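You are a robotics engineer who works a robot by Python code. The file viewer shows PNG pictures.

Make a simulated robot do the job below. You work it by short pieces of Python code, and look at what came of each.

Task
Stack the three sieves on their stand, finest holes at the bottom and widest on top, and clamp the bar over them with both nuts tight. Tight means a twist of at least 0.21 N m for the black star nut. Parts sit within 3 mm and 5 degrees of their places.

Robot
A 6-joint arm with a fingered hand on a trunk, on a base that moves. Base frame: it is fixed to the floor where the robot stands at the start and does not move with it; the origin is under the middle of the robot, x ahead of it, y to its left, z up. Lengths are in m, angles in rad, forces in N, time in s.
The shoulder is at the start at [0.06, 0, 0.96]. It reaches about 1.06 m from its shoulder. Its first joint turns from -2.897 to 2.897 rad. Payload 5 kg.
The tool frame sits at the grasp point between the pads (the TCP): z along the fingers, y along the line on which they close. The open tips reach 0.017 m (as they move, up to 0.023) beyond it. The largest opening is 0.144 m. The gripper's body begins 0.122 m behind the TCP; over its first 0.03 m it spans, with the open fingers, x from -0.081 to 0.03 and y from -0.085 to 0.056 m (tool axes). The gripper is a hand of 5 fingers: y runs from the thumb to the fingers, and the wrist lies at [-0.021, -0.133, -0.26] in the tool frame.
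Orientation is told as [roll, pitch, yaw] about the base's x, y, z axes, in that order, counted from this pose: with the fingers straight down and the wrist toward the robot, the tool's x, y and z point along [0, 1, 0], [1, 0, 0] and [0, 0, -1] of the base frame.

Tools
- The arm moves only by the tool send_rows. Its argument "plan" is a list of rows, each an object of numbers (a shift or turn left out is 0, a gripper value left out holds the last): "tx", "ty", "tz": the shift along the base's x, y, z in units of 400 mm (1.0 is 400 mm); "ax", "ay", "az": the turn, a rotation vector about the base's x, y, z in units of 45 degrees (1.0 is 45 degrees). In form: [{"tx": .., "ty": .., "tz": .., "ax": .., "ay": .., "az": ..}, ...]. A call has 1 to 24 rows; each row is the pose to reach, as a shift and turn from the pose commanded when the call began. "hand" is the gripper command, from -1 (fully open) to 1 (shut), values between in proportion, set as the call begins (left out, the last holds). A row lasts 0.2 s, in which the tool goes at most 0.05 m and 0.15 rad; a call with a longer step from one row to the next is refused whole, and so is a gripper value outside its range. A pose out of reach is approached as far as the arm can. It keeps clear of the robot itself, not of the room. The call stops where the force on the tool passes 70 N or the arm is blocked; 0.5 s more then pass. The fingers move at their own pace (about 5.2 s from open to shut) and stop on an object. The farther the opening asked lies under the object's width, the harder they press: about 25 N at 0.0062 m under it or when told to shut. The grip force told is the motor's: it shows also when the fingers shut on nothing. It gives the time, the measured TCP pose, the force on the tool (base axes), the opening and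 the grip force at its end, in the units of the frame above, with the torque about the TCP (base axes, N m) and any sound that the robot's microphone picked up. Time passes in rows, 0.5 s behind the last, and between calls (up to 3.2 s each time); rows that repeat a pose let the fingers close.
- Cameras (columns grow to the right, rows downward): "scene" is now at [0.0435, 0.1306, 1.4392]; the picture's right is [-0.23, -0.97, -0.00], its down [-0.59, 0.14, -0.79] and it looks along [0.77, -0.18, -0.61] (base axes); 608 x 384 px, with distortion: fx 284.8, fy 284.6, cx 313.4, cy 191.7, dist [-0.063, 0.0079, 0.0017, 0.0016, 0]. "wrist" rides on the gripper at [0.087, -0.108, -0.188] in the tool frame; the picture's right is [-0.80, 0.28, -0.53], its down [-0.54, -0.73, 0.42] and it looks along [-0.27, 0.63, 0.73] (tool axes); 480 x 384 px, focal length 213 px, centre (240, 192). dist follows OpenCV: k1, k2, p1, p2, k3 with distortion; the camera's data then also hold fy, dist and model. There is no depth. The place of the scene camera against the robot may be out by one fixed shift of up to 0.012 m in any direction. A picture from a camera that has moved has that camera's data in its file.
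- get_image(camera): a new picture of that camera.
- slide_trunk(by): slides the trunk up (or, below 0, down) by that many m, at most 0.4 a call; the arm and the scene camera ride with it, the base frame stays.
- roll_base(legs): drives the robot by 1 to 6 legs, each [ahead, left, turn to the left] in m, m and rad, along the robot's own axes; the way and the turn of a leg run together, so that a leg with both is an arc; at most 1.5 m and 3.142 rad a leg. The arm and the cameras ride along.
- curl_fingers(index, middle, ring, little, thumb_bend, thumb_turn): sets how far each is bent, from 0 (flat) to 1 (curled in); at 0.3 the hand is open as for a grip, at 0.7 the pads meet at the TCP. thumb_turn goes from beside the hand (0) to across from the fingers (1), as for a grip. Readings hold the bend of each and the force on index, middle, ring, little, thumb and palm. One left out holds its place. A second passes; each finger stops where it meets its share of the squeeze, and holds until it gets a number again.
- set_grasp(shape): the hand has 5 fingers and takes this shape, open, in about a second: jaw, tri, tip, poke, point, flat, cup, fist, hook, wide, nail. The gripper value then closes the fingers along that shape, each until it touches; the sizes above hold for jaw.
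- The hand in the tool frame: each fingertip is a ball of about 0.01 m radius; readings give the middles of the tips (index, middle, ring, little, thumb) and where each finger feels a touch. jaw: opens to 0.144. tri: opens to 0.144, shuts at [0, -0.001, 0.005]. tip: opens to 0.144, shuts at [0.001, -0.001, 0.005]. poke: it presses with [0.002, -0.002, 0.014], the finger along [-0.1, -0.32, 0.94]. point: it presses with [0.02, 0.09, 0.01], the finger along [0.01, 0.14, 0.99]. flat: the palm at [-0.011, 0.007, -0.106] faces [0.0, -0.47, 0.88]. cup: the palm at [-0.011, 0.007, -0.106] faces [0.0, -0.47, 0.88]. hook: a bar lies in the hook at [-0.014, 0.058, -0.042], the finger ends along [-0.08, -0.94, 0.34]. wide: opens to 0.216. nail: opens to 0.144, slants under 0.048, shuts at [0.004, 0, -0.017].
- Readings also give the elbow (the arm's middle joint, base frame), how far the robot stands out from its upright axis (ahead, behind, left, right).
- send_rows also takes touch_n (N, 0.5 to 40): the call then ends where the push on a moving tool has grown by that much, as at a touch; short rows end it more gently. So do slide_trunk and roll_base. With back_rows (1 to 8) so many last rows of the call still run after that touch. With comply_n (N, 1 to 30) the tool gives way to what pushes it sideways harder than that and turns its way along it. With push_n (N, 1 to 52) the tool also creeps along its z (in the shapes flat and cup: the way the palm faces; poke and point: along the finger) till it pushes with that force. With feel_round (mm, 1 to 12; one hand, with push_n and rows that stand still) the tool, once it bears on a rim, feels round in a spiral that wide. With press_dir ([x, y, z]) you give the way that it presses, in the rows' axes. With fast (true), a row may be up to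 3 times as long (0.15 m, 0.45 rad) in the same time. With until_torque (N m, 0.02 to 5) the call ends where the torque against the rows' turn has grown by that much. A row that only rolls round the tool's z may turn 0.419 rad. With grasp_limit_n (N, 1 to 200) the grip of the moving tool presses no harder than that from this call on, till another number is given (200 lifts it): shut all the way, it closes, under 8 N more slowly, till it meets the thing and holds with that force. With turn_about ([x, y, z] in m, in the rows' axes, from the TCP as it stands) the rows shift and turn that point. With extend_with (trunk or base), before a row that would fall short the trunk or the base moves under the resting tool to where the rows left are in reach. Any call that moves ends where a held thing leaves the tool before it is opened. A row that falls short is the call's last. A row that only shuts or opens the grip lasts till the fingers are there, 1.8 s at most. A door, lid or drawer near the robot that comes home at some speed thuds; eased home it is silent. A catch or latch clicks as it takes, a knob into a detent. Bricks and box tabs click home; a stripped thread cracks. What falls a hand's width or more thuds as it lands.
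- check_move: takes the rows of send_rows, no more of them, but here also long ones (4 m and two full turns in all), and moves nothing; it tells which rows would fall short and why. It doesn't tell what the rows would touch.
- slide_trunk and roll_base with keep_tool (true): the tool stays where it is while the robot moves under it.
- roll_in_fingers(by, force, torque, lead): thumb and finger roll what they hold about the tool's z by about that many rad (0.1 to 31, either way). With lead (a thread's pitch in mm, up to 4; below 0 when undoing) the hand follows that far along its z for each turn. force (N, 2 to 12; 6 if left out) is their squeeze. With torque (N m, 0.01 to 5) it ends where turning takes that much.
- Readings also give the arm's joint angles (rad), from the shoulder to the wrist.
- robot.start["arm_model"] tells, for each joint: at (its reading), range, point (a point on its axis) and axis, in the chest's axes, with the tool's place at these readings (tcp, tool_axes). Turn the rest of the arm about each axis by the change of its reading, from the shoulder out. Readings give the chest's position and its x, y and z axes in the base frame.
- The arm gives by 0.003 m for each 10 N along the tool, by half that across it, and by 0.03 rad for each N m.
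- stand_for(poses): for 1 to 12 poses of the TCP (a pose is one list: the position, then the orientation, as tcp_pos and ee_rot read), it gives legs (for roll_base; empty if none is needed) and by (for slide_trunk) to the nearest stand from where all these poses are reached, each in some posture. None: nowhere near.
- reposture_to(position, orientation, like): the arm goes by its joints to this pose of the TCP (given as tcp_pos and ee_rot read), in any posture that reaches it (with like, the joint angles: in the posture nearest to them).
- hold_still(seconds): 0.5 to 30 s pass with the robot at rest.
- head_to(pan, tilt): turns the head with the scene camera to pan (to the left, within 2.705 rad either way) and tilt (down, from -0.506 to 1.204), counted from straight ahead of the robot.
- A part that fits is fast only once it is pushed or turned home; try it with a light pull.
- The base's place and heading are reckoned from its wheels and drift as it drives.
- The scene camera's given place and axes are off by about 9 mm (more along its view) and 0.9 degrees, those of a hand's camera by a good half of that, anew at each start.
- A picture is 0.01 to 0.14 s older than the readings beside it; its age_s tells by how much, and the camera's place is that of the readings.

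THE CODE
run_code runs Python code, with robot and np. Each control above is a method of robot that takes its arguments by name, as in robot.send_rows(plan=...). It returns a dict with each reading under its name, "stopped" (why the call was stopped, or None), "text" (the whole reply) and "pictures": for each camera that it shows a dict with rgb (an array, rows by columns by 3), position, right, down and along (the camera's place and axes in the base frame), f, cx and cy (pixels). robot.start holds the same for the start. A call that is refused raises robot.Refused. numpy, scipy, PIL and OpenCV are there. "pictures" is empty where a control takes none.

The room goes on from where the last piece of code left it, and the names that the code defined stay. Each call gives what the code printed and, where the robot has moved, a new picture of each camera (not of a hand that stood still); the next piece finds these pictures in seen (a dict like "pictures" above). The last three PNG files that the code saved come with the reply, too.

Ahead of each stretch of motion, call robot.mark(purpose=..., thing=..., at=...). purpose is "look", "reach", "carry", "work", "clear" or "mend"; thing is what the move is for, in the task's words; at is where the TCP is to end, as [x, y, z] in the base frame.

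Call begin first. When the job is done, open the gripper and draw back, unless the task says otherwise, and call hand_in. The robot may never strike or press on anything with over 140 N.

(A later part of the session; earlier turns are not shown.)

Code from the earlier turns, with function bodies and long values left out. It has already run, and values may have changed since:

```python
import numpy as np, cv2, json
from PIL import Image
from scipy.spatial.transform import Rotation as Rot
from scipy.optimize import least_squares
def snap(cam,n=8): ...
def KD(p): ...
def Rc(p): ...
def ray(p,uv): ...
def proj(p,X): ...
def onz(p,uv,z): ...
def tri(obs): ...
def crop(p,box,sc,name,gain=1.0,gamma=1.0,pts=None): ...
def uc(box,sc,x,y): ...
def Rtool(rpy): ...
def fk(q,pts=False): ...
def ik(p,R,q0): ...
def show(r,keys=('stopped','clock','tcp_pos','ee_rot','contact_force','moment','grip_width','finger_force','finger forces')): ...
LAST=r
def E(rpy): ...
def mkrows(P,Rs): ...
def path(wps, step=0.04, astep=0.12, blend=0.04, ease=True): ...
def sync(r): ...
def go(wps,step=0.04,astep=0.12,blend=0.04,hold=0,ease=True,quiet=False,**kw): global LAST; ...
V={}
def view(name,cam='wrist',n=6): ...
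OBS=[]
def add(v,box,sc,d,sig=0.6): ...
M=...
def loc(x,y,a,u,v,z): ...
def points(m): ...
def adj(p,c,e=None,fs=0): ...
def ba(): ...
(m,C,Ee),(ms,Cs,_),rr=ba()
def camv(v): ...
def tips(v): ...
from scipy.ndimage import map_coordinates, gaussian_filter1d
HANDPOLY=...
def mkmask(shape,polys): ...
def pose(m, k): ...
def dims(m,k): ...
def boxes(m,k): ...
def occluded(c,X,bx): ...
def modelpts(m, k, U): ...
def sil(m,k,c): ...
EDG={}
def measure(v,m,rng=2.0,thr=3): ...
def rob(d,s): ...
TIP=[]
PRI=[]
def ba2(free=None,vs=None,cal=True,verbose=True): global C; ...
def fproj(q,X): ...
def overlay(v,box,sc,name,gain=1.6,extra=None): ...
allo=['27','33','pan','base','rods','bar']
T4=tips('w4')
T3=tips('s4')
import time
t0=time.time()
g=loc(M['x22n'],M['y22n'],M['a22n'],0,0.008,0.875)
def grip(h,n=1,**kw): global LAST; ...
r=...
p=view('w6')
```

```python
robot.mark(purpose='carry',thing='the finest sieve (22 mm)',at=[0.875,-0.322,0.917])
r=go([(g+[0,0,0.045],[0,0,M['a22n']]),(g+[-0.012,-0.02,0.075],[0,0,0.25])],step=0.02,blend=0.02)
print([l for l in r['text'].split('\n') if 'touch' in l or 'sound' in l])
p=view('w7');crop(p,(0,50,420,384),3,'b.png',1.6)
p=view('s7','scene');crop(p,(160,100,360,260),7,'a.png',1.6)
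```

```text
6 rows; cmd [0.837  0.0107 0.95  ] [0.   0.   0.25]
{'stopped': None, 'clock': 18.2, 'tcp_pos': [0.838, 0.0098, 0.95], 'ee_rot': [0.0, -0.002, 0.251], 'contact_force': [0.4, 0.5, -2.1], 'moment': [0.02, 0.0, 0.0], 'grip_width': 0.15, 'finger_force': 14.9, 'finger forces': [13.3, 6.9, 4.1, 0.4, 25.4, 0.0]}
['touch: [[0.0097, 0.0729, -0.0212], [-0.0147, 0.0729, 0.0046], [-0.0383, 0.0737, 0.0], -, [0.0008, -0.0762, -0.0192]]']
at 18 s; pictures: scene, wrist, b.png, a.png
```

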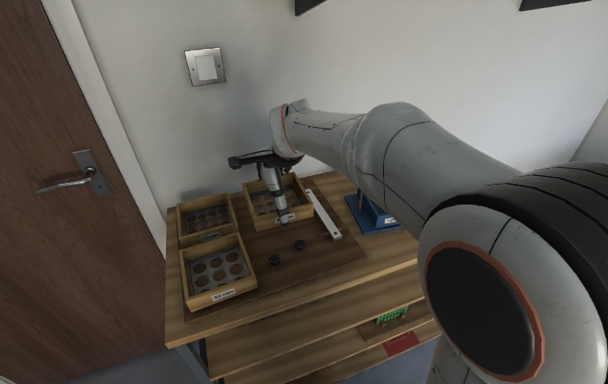

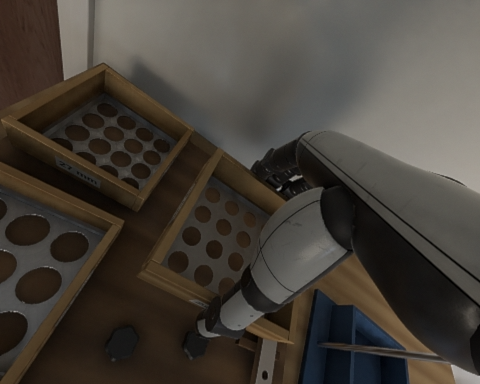

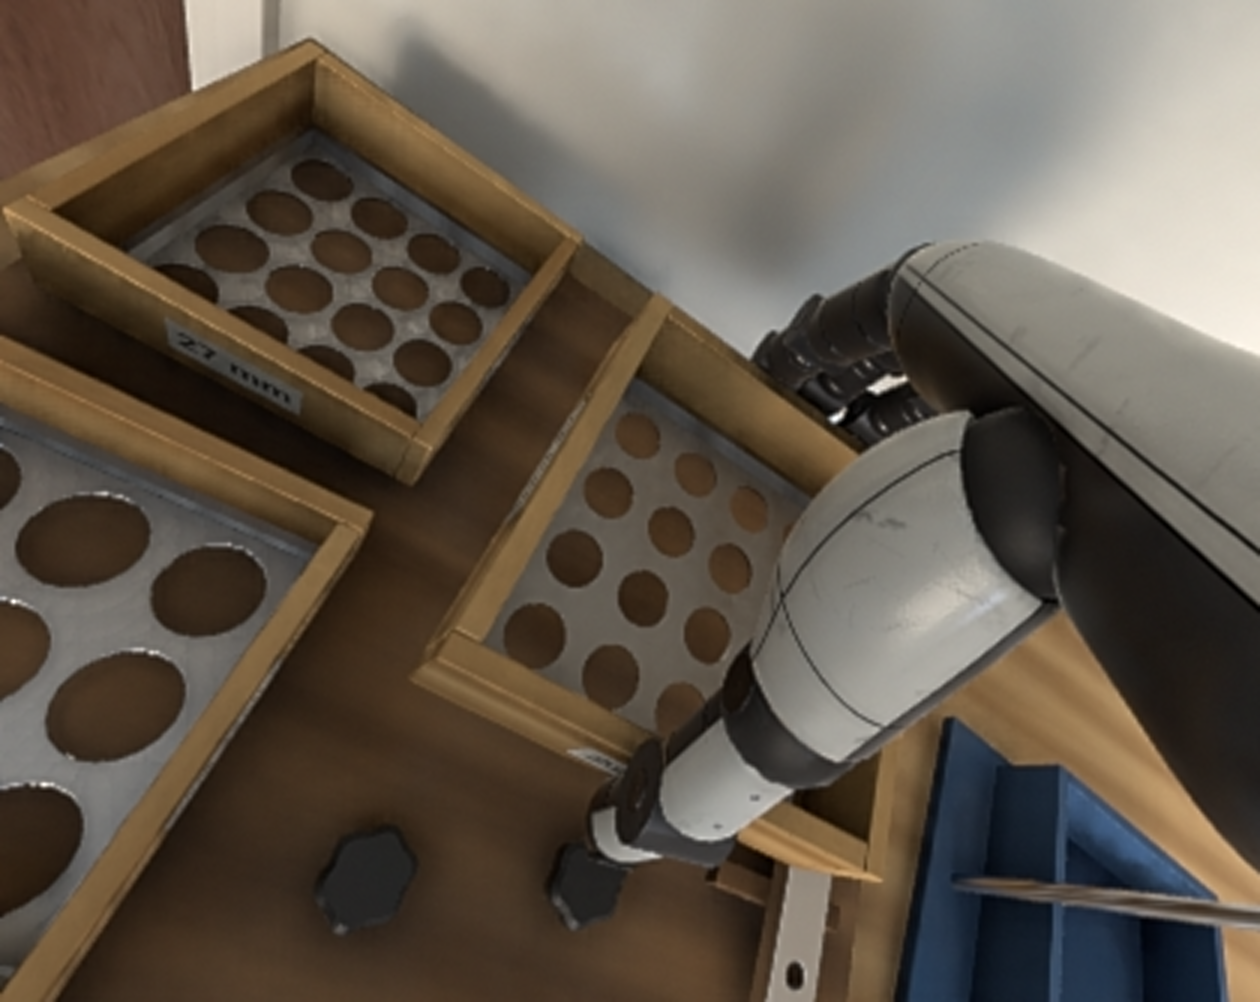

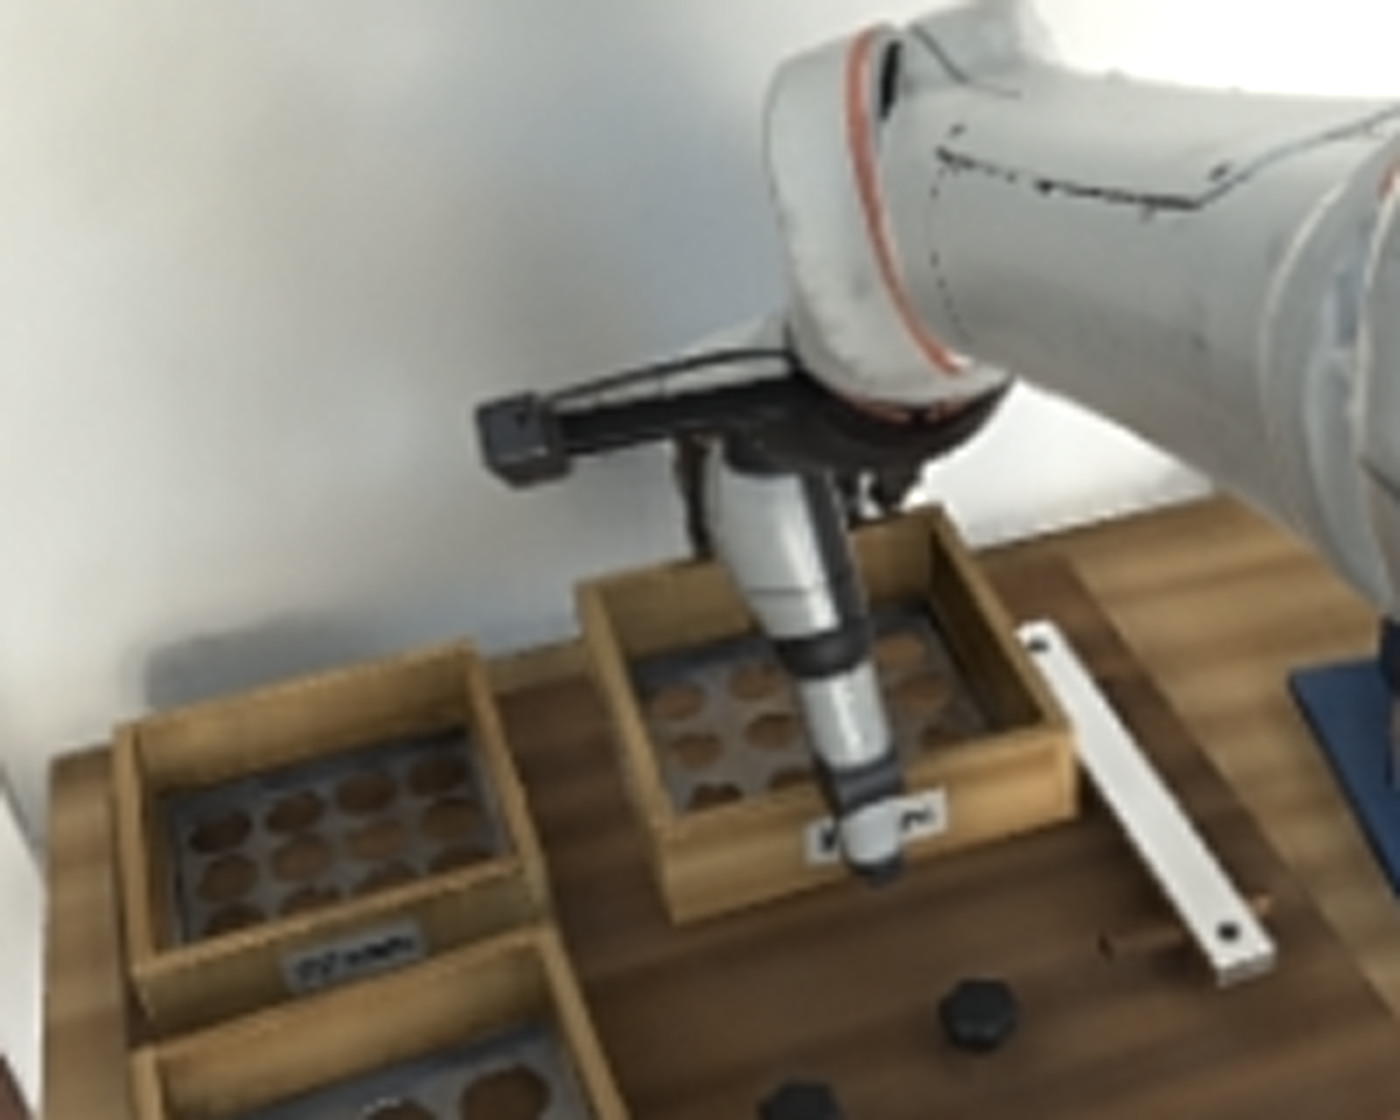

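```python
sa=M['sa'];pre=loc(M['sx'],M['sy'],sa,-0.11,0.008,0.955)
r=go([([0.735,-0.11,0.955],[0,0,0.19]),([0.73,-0.31,0.955],[0,0,0.12]),(pre,[0,0,sa])],step=0.035,blend=0.06)
p=view('w8');crop(p,(0,50,420,384),3,'b.png',1.6)
def held(v,k,u,w,z,da=0):
    p=V[v];X=loc(p['tp'][0],p['tp'][1],p['tr'][2],u,w,p['tp'][2]+z)
    M.update({'x'+k:X[0],'y'+k:X[1],'z'+k:X[2],'a'+k:p['tr'][2]+da,'r'+k:0.,'p'+k:0.})
def inhand(v,k):
    p=V[v];o,R=pose(M,k);e=Ee.get(v,np.zeros(6));dR=Rot.from_rotvec(e[3:])
    tp=p['position']+e[:3]+dR.apply(p['tp']-p['position']);Rt=dR*E(p['tr'])
    return Rt.inv().apply(o-tp),(Rt.inv()*Rot.from_matrix(R)).as_euler('xyz'),tp,Rt.as_euler('xyz')
for v,k in(('w6','h6'),('w7','h7'),('w8','h8')):
    held(v,k,-.001,-.008,.017);V[v]['mask']=V['w4']['mask'];V[v]['objs']=allo+[k]
V['s7']['mask']=mkmask((384,608),[[(355,0),(608,0),(608,384),(400,384),(400,222),(355,190)],[(254,150),(292,150),(292,172),(285,178),(291,228),(277,228),(268,195),(254,180)]]);V['s7']['objs']=allo+['h7']
PRI.append(lambda m:(m['zt']-.8972)/.0015)
t0=time.time()
for rng in(3.5,1.5,1.2):
    for v in('w6','w7','w8','s7'): measure(v,M,rng)
    if rng>1.3: ba2(free=[a+k for a in 'xyzarp' for k in('h6','h7','h8')],vs=['w6','w7','w8','s7'],cal=False,verbose=False)
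ba2();print(time.time()-t0)
for v,k in(('w6','h6'),('w7','h7'),('w8','h8')): print(inhand(v,k),V[v]['cp'],V[v]['cr'])
overlay('w8',(0,50,420,384),3,'b.png')
```

```text
13 rows; cmd [ 0.7666 -0.3344  0.955 ] [0.     0.     0.1068]
{'stopped': None, 'clock': 21.3, 'tcp_pos': [0.7653, -0.3356, 0.9565], 'ee_rot': [0.0, 0.001, 0.111], 'contact_force': [0.4, -0.1, -2.2], 'moment': [0.0, 0.0, -0.01], 'grip_width': 0.1515, 'finger_force': 15.6, 'finger forces': [13.6, 6.4, 4.5, 0.1, 25.4, 0.0]}
x22=0.9189(1.9) y22=0.0315(1.2) a22=0.2340(2.3) x27=0.8711(1.9) y27=0.2055(1.2) a27=0.2691(1.7) x33=0.6934(1.8) y33=0.1562(1.2) a33=0.3036(1.7) W=0.1502(0.3) zt=0.8958(1.2) zb=0.8544(1.2) sx=0.8741(2.0) sy=-0.3298(1.3) sa=0.1050(1.9) PW=0.1497(0.3) pz=0.8936(1.3) bx=0.0838(0.3) by=0.1145(0.2) bz=0.8496(1.3) rs=0.0949(0.2) rz=1.0431(1.4) hx=0.8644(1.9) hy=-0.1184(1.2) ha=0.2700(1.7) hz=0.8686(1.2) nLx=0.7123(2.0) nLy=0.0219(1.5) nRx=0.7520(2.0) nRy=-0.0447(1.4) nz=0.8636(1.9) m1x=0.7010(2.3) m1y=-0.2150(1.8) m2x=1.0554(4.0) m2y=-0.1166(2.6) tx=1.2071(7.8) ty=-0.6598(5.5) tz=0.8409(1.3) x22n=0.8487(1.9) y22n=0.0237(1.2) a22n=0.2610(2.3) t=0.0079(0.1) pt=0.0080(0.2) bl=0.1110(0.3) bw=0.0122(0.1) bh=0.0001(0.0) xh6=0.8499(1.9) yh6=0.0246(1.2) zh6=0.8996(1.3) ah6=0.2533(2.1) rh6=-0.0871(4.5) ph6=-0.0138(3.7) xh7=0.8403(1.9) yh7=0.0036(1.2) zh7=0.9678(1.2) ah7=0.2434(2.1) rh7=0.0098(3.8) ph7=-0.0110(2.9) xh8=0.7670(1.9) yh8=-0.3429(1.3) zh8=0.9745(1.4) ah8=0.1032(2.3) rh8=0.0022(4.8) ph8=-0.0017(3.7)
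cost 244.5242391780146
{'wrist': array([ 0.0033,  0.0016, -0.0039, -0.0023, -0.0016, -0.0012,  0.0003]), 'scene': array([ 0.0029,  0.0039,  0.0098, -0.0182, -0.0086, -0.0043, -0.0044])} [0.0012 0.0012 0.0018 0.0012 0.001  0.0012 0.0014 0.0015 0.0014 0.0024 0.0014 0.0018 0.0014 0.0021]
11.45298433303833
(array([-0.0008, -0.0059,  0.0227]), array([-0.0876, -0.0214, -0.0069]), array([0.849 , 0.0304, 0.8769]), array([0.0005, 0.0075, 0.2602])) [0.849  0.0307 0.875 ] [0.    0.    0.262]
(array([ 0.0008, -0.0066,  0.0175]), array([ 0.0096, -0.0084, -0.0085]), array([0.8379, 0.0097, 0.9503]), array([ 0.0002, -0.0026,  0.2519])) [0.837  0.0107 0.95  ] [0.   0.   0.25]
(array([ 0.0006, -0.007 ,  0.0175]), array([ 0.0016, -0.0015, -0.0062]), array([ 0.7657, -0.3359,  0.9569]), array([ 0.0006, -0.0002,  0.1094])) [ 0.7666 -0.3344  0.955 ] [0.     0.     0.1068]
at 21 s; pictures: scene, wrist, b.png
```

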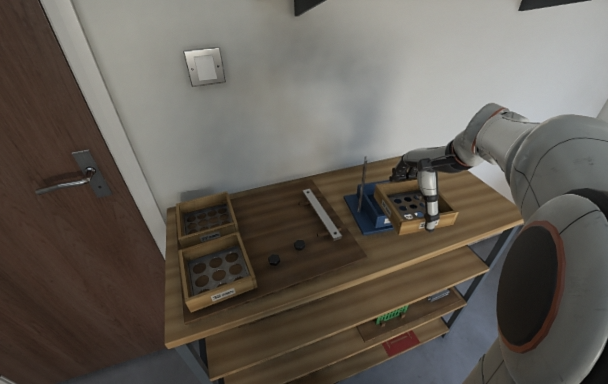

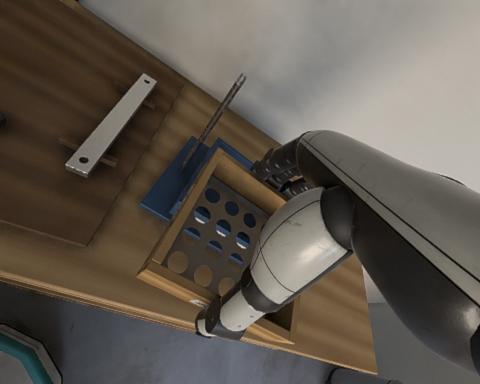

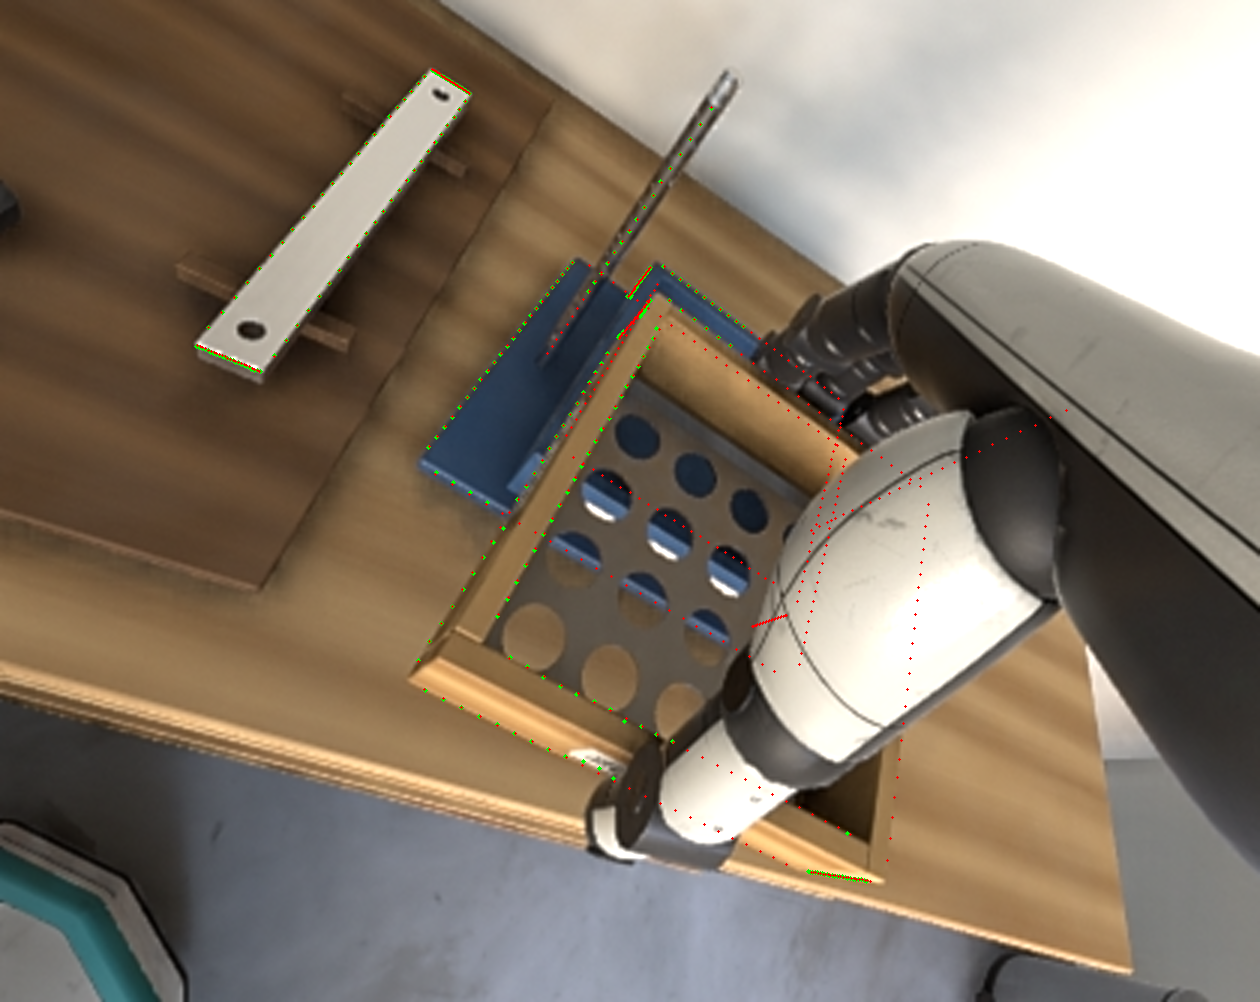

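```python
def handmask(v,extra=()):
    q=camv(v);p=V[v];Rt=Rtool(p['tr']);ft=np.array(p['r']['fingertips']);k=np.zeros((384,608),np.uint8)
    def seg(A,B,rad):
        for t in np.linspace(0,1,20):
            X=A+(B-A)*t;z=(X-q['position'])@q['along']
            if z<.08: continue
            u=fproj(q,X[None])[0]
            if np.abs(u).max()<900: cv2.circle(k,(int(u[0]),int(u[1])),int(rad*q['f']/z+2.5),1,-1)
    W_=lambda x:p['tp']+Rt@np.array(x)
    seg(W_(ft[4]),W_([0,-.045,-.1]),.016);seg(W_([0,-.05,-.07]),W_([0,-.045,-.12]),.024)
    for i in range(4): seg(W_(ft[i]),W_([ft[i][0],max(ft[i][1]-.015,.04),-.05]),.012);seg(W_([ft[i][0],max(ft[i][1]-.015,.04),-.05]),W_([ft[i][0],.035,-.1]),.014)
    seg(W_([-.025,.02,-.125]),W_([-.021,-.133,-.26]),.055);seg(W_([.087,-.108,-.188]),W_([0,-.09,-.19]),.018)
    J=fk(np.array(p['r']['joint angles']),1)[2]+p['r']['chest position']
    for a,b,rad in((1,3,.075),(3,4,.075),(4,5,.06)): seg(J[a],J[b],rad)
    p['mask']=k
def setheld(v,k,off,rot):
    p=V[v];e=Ee.get(v,np.zeros(6));dR=Rot.from_rotvec(e[3:]);tp=p['position']+e[:3]+dR.apply(p['tp']-p['position']);Rt=dR*E(p['tr'])
    X=tp+Rt.apply(off);a=(Rt*E(rot)).as_euler('xyz');M.update({'x'+k:X[0],'y'+k:X[1],'z'+k:X[2],'r'+k:a[0],'p'+k:a[1],'a'+k:a[2]})
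for a in 'zrp': M.pop(a+'h6')
M.update(xh6=M['x22n'],yh6=M['y22n'],ah6=M['a22n'])
for rng in(2.5,1.5,1.2):
    measure('w6',M,rng);ba2(free=['xh6','yh6','ah6'],vs=['w6'],cal=False)
off,rot,_,_=inhand('w6','h6');print(off,rot)
view('s8','scene');handmask('s8');V['s8']['objs']=allo+['h8'];handmask('s7')
setheld('w7','h7',off,rot);setheld('w8','h8',off,rot)
for rng in(1.5,1.2):
    for v in('w7','w8','s7','s8'): measure(v,M,rng)
    ba2(verbose=rng<1.3)
for v,k in(('w6','h6'),('w7','h7'),('w8','h8')): print(inhand(v,k),V[v]['cp'],V[v]['cr'])
overlay('w6',(100,120,320,360),5,'a.png');overlay('w8',(100,120,320,360),5,'b.png');overlay('s8',(330,130,480,250),8,'c.png')
```

```text
xh6=0.8500(0.1) yh6=0.0247(0.1) ah6=0.2511(2.1)
cost 29.99923409960365
xh6=0.8501(0.1) yh6=0.0248(0.1) ah6=0.2501(1.5)
cost 23.97903780093722
xh6=0.8501(0.1) yh6=0.0248(0.1) ah6=0.2501(1.5)
cost 23.33601208996576
[-0.0006 -0.0057  0.0189] [-0.0004 -0.0076 -0.01  ]
x22=0.9188(1.9) y22=0.0315(1.2) a22=0.2337(2.3) x27=0.8711(1.9) y27=0.2055(1.2) a27=0.2688(1.7) x33=0.6933(1.8) y33=0.1563(1.2) a33=0.3032(1.7) W=0.1502(0.2) zt=0.8958(1.2) zb=0.8545(1.2) sx=0.8739(2.0) sy=-0.3297(1.3) sa=0.1047(1.8) PW=0.1496(0.3) pz=0.8938(1.3) bx=0.0838(0.3) by=0.1145(0.2) bz=0.8497(1.3) rs=0.0949(0.2) rz=1.0432(1.4) hx=0.8642(1.9) hy=-0.1184(1.2) ha=0.2696(1.7) hz=0.8687(1.2) nLx=0.7122(2.0) nLy=0.0219(1.5) nRx=0.7519(2.0) nRy=-0.0447(1.4) nz=0.8637(1.9) m1x=0.7008(2.3) m1y=-0.2149(1.8) m2x=1.0551(4.0) m2y=-0.1166(2.6) tx=1.2066(7.8) ty=-0.6597(5.5) tz=0.8411(1.3) x22n=0.8486(1.9) y22n=0.0237(1.2) a22n=0.2607(2.3) t=0.0079(0.1) pt=0.0080(0.2) bl=0.1109(0.3) bw=0.0122(0.1) bh=0.0001(0.0) xh6=0.8499(1.9) yh6=0.0248(1.2) ah6=0.2497(2.1) xh7=0.8401(1.9) yh7=0.0036(1.2) zh7=0.9679(1.2) ah7=0.2429(2.1) rh7=0.0091(3.9) ph7=-0.0111(2.9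) xh8=0.7670(1.9) yh8=-0.3428(1.3) zh8=0.9744(1.3) ah8=0.1030(2.2) rh8=0.0029(3.9) ph8=-0.0014(3.2)
cost 246.7281916601058
{'wrist': array([ 0.0033,  0.0016, -0.004 , -0.0027, -0.0015, -0.0011,  0.0001]), 'scene': array([ 0.0028,  0.004 ,  0.0095, -0.0181, -0.0084, -0.0042, -0.0042])} [0.0012 0.0011 0.0018 0.0012 0.001  0.0012 0.0014 0.0014 0.0013 0.0023 0.0013 0.0017 0.0013 0.002 ]
(array([-0.0007, -0.0056,  0.0189]), array([-0.0004, -0.0076, -0.0103]), array([0.849 , 0.0304, 0.8769]), array([0.0004, 0.0076, 0.26  ])) [0.849  0.0307 0.875 ] [0.    0.    0.262]
(array([ 0.0007, -0.0065,  0.0176]), array([ 0.0089, -0.0086, -0.0089]), array([0.8379, 0.0097, 0.9503]), array([ 0.0002, -0.0025,  0.2518])) [0.837  0.0107 0.95  ] [0.   0.   0.25]
(array([ 0.0005, -0.0069,  0.0176]), array([ 0.0022, -0.0013, -0.0065]), array([ 0.7657, -0.3359,  0.9568]), array([ 0.0007, -0.0001,  0.1095])) [ 0.7666 -0.3344  0.955 ] [0.     0.     0.1068]
at 21 s; pictures: a.png, b.png, c.png
```

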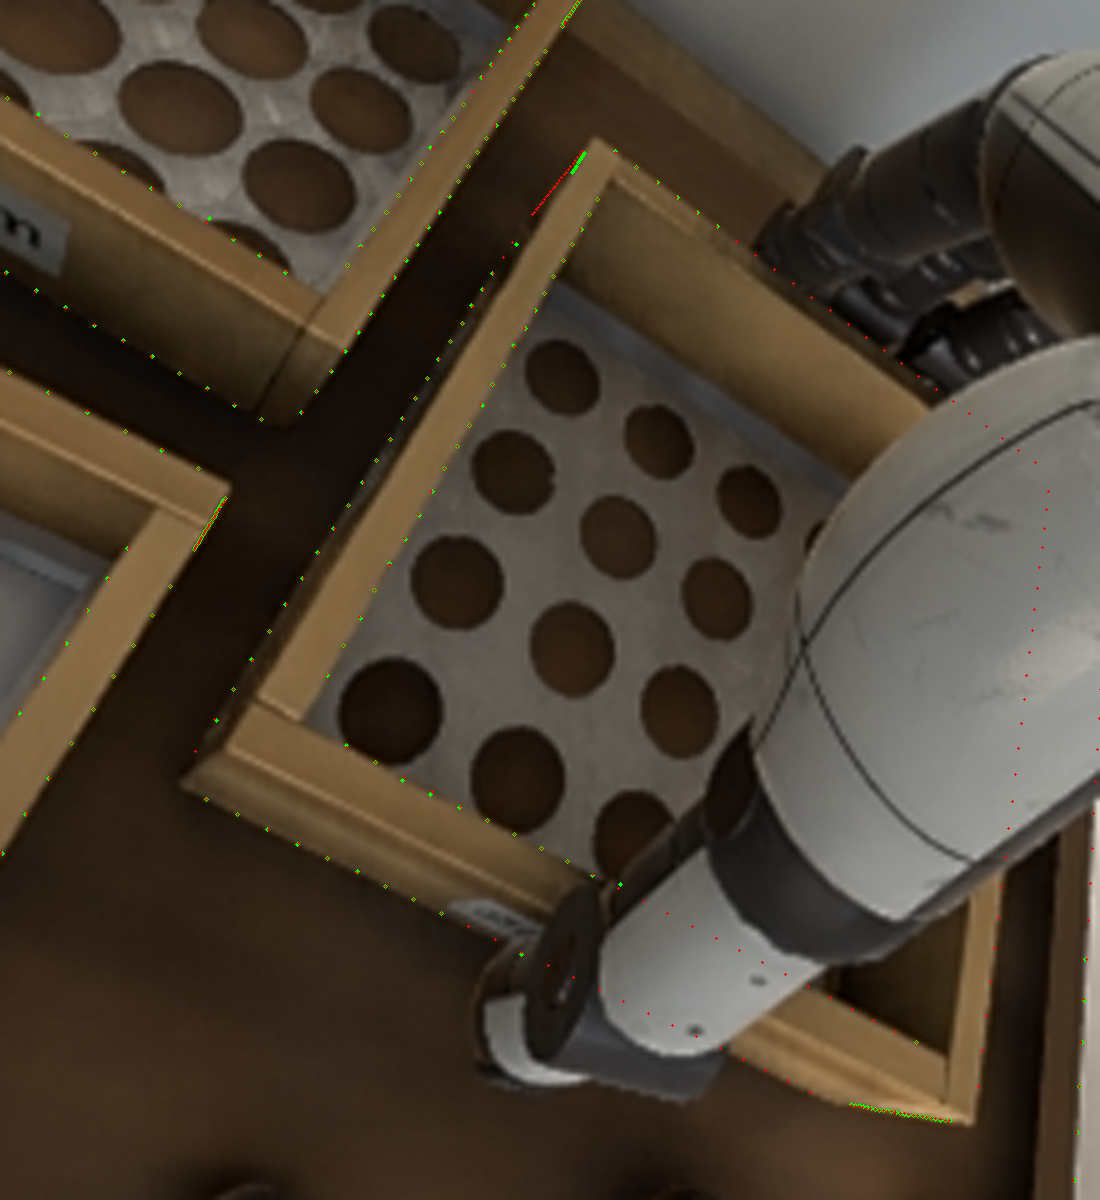

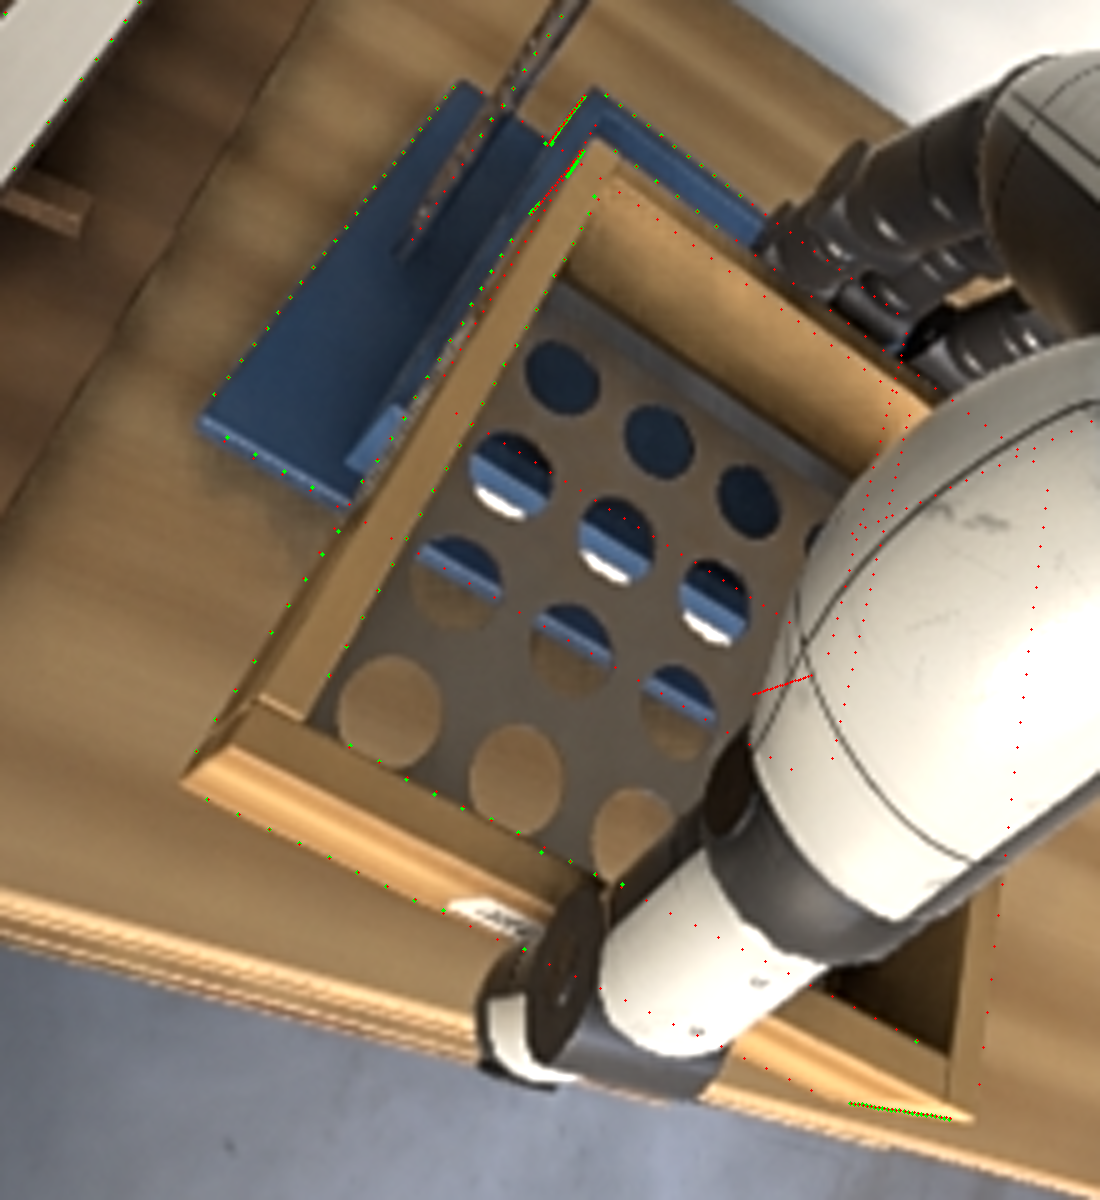

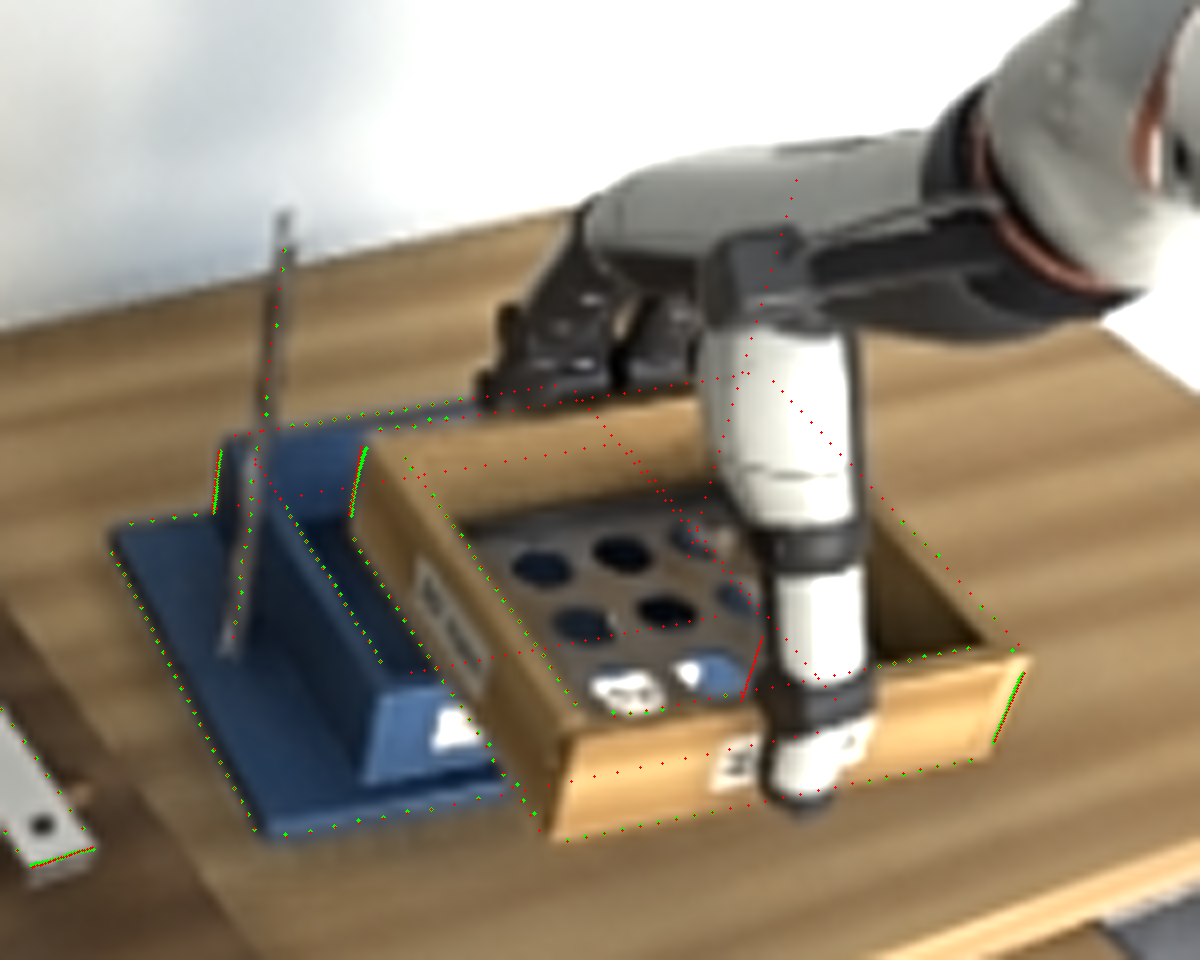

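```python
def target(off,rot,X,yaw):
    Rt=E([0,0,yaw])*E(rot).inv();return np.array(X)-Rt.apply(off),Rt
off=np.array([0,-.0063,.018]);rot=np.array([.002,-.005,-.008])
tp,Rt=target(off,rot,[M['sx'],M['sy'],M['pz']+.042],M['sa']);print(tp,Rt.as_euler('xyz'))
r=go([(tp+[0,0,.032],Rt),(tp+[0,0,.017],Rt)],step=0.022,blend=0.015)
def both(n,objs,k=None,off=None,rot=None,rngs=(2,1.3,1.2),full=True):
    w,s_='w%d'%n,'s%d'%n
    view(w);view(s_,'scene');V[w]['mask']=V['w4']['mask'];handmask(s_);V[w]['objs']=V[s_]['objs']=objs+([k] if k else [])
    if k and off is not None: setheld(w,k,off,rot)
    for rng in rngs:
        for v in(w,s_): measure(v,M,rng)
        ba2(free=[a+k for a in 'xyzarp' if a+k in M] if k else ['bh'],vs=[w,s_],cal=False,verbose=rng==rngs[-1])
    print(Ee[w],Ee[s_])
    if k: print(inhand(w,k))
both(9,allo,'h9',off,rot)
print([round(M[k],4) for k in('sx','sy','sa','pz')])
overlay('w9',(80,120,320,384),4,'b.png');overlay('s9',(330,130,480,250),8,'c.png')
```

```text
[ 0.8731 -0.3235  0.9177] [-0.002   0.005   0.1127]
7 rows; cmd [ 0.8731 -0.3235  0.9347] [-0.002   0.005   0.1127]
{'stopped': None, 'clock': 23.6, 'tcp_pos': [0.8736, -0.3238, 0.9357], 'ee_rot': [0.0, 0.001, 0.111], 'contact_force': [0.9, -0.3, -2.1], 'moment': [0.02, -0.03, 0.03], 'grip_width': 0.1515, 'finger_force': 15.0, 'finger forces': [13.6, 6.5, 4.3, 0.0, 25.5, 0.1]}
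xh9=0.8735(0.6) yh9=-0.3305(0.2) zh9=0.9538(1.2) ah9=0.1006(2.7) rh9=0.0049(4.3) ph9=0.0205(15.3)
cost 26.876924989164458
[-0.0004 -0.0001  0.0004 -0.0012  0.0009  0.0012] [-0.0002 -0.      0.0001 -0.0001 -0.0002 -0.0002]
(array([-0.0004, -0.0065,  0.0177]), array([ 0.006 ,  0.0185, -0.0115]), array([ 0.8732, -0.324 ,  0.9361]), array([-0.0011,  0.002 ,  0.1122]))
[np.float64(0.8739), np.float64(-0.3297), np.float64(0.1047), np.float64(0.8938)]
at 24 s; pictures: scene, wrist, b.png, c.png
```

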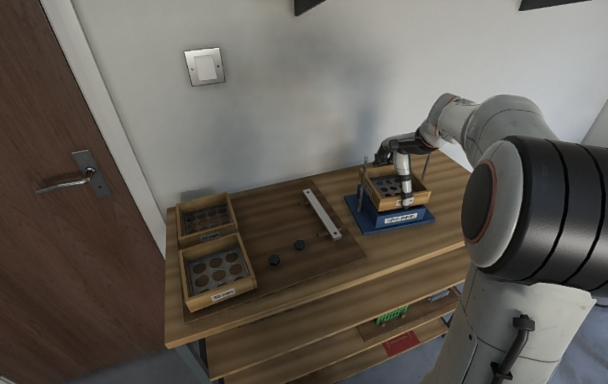

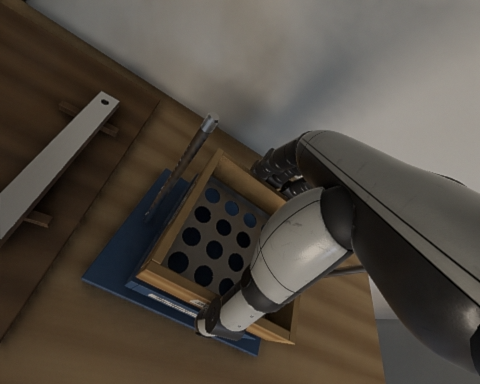

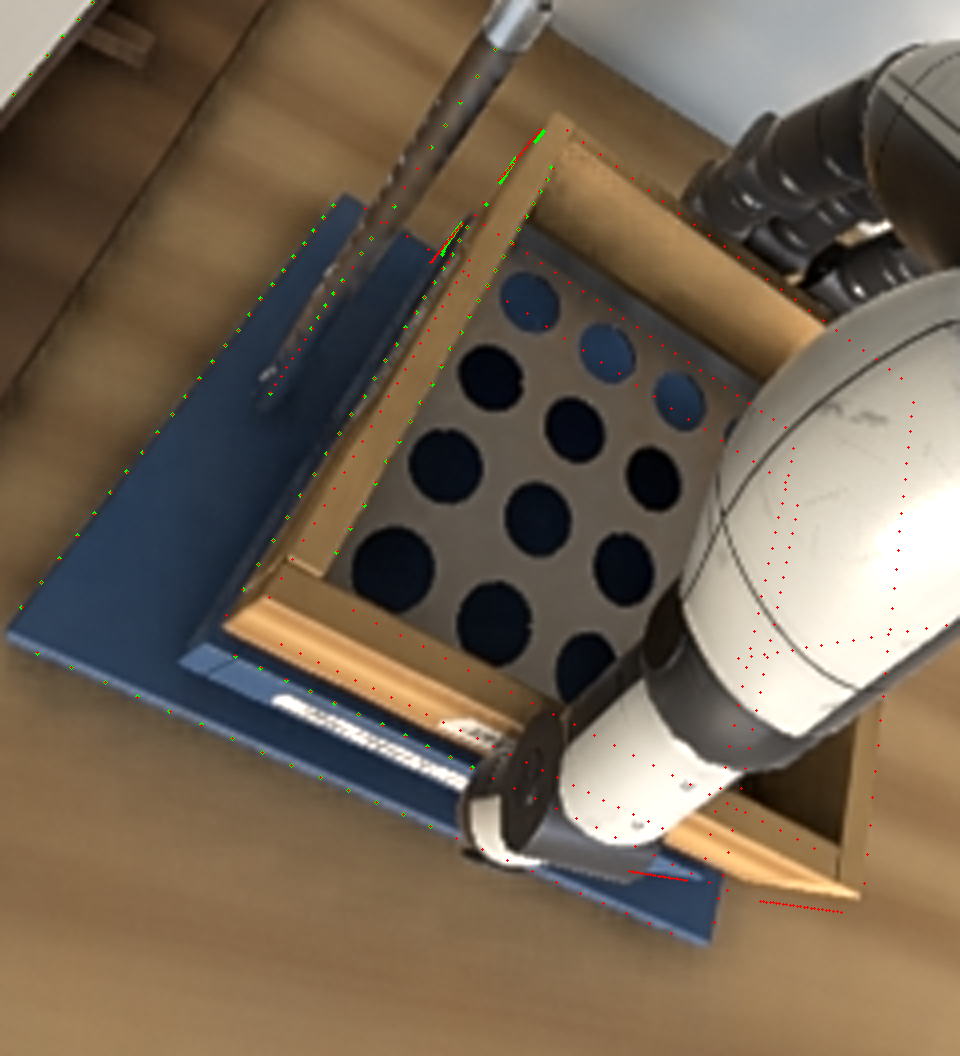

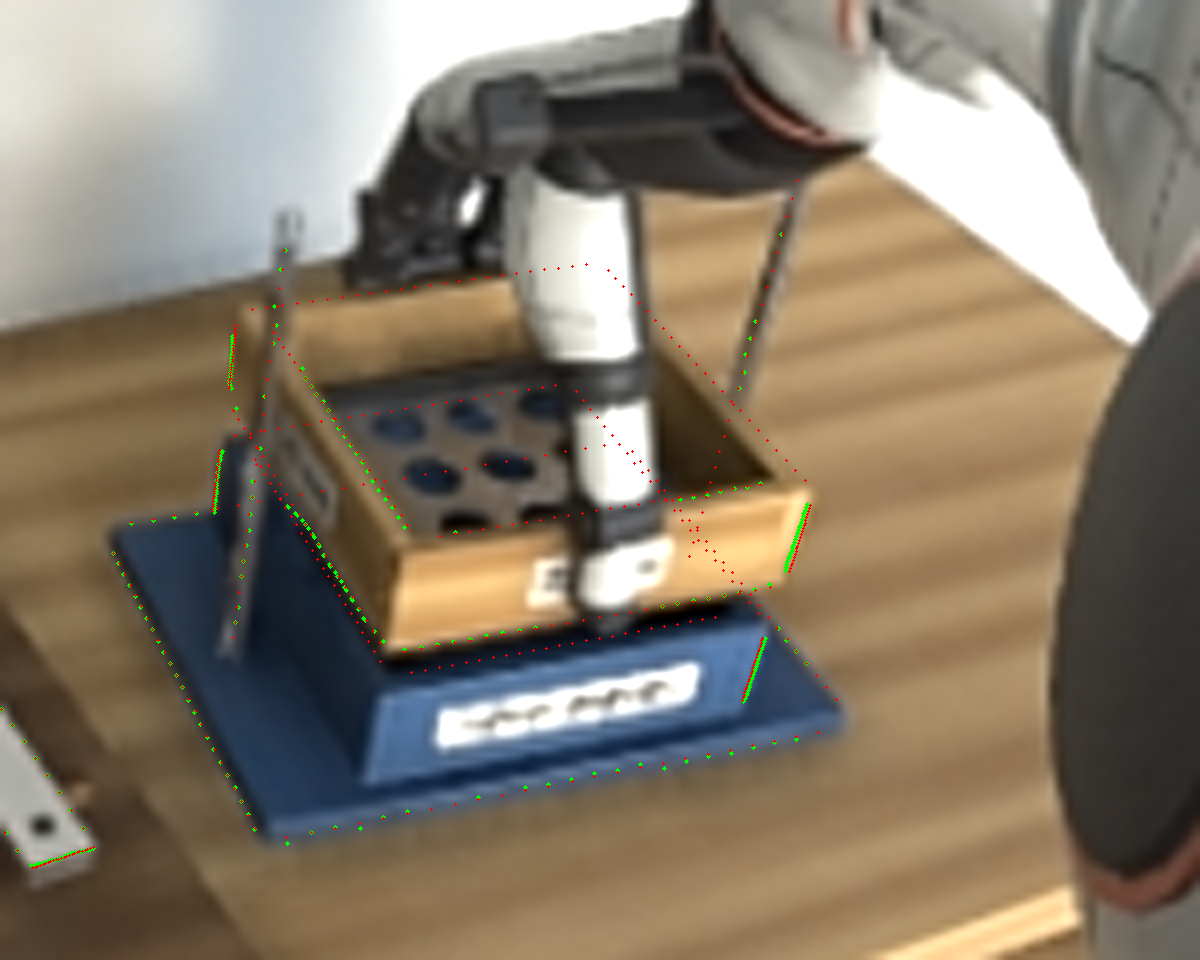

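```python
t2=tp+[.0005,.0006,0]
r=go([(t2+[0,0,.011],Rt),(t2+[0,0,-.004],Rt)],step=0.003,blend=.002,ease=False,touch_n=4)
print(r['text'])
both(10,allo,'h10',off,rot)
overlay('w10',(80,120,320,384),4,'b.png');overlay('s10',(330,130,480,250),8,'c.png')
```

```text
8 rows; cmd [ 0.8742 -0.3229  0.9243] [0.    0.003 0.109]
{'stopped': "stopped in row 6: the force on the tool changed by as much as was asked; the commanded pose now lies on the row's line, as far along as the tool got", 'clock': 25.4, 'tcp_pos': [0.8742, -0.3229, 0.9243], 'ee_rot': [0.0, 0.003, 0.109], 'contact_force': [-0.7, -0.2, -2.1], 'moment': [0.04, 0.05, -0.02], 'grip_width': 0.1521, 'finger_force': 14.6, 'finger forces': [12.1, 6.7, 4.0, 0.1, 24.7, 0.0]}
clock: 25.4
tcp_pos: [0.8742, -0.3229, 0.9243]
ee_rot: [0.0, 0.003, 0.109]
contact_force: [-0.7, -0.2, -2.1]
moment: [0.04, 0.05, -0.02]
grip_width: 0.1521
finger_force: 14.6
shape: wide
bend: [0.29, 0.31, 0.31, 0.29, 0.37, 0.97]
finger forces: [12.1, 6.7, 4.0, 0.1, 24.7, 0.0]
fingertips: [[0.0079, 0.0862, 0.0019], [-0.0152, 0.0804, 0.0062], [-0.0384, 0.0805, 0.0011], [-0.0608, 0.082, -0.0279], [0.0014, -0.087, 0.0005]]
touch: [[0.0096, 0.073, -0.02], [-0.0148, 0.0735, 0.0062], [-0.0381, 0.0717, 0.0012], -, [0.0015, -0.0768, -0.0179]]
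joint angles: [0.415, 0.222, 0.0, 1.719, 0.283, 0.796, -1.03]
elbow: [0.3809, -0.2011, 1.2967]
joints allow a turn about the tool's z of: [2.618, -1.571]
trunk travel left (down, up): [-0.369, 0.221]
robot x, y, heading: [0.2124, -0.1545, 0.002]
stands out: [0.769, 0.319, 0.319, 0.319]
chest position: [0.2142, -0.1522, 0.9592]
chest axes: [[1.0, 0.0031, -0.0011], [-0.0031, 1.0, 0.0002], [0.0011, -0.0002, 1.0]]
head pan, tilt: [-0.152, 0.66]
stopped in row 6: the force on the tool changed by as much as was asked; the commanded pose now lies on the row's line, as far along as the tool got
xh10=0.8739(0.2) yh10=-0.3296(0.2) zh10=0.9407(0.5) ah10=0.1007(1.7) rh10=0.0146(4.3) ph10=0.0045(3.2)
cost 28.704326146658474
[-0.0004  0.0008  0.0004  0.0009 -0.0002  0.0001] [-0.0001 -0.      0.0001  0.0001 -0.0002 -0.0002]
(array([-0.0008, -0.0076,  0.016 ]), array([ 0.0138,  0.0018, -0.0084]), array([ 0.8738, -0.3219,  0.9247]), array([0.0008, 0.0027, 0.1091]))
at 25 s; pictures: scene, wrist, b.png, c.png
```

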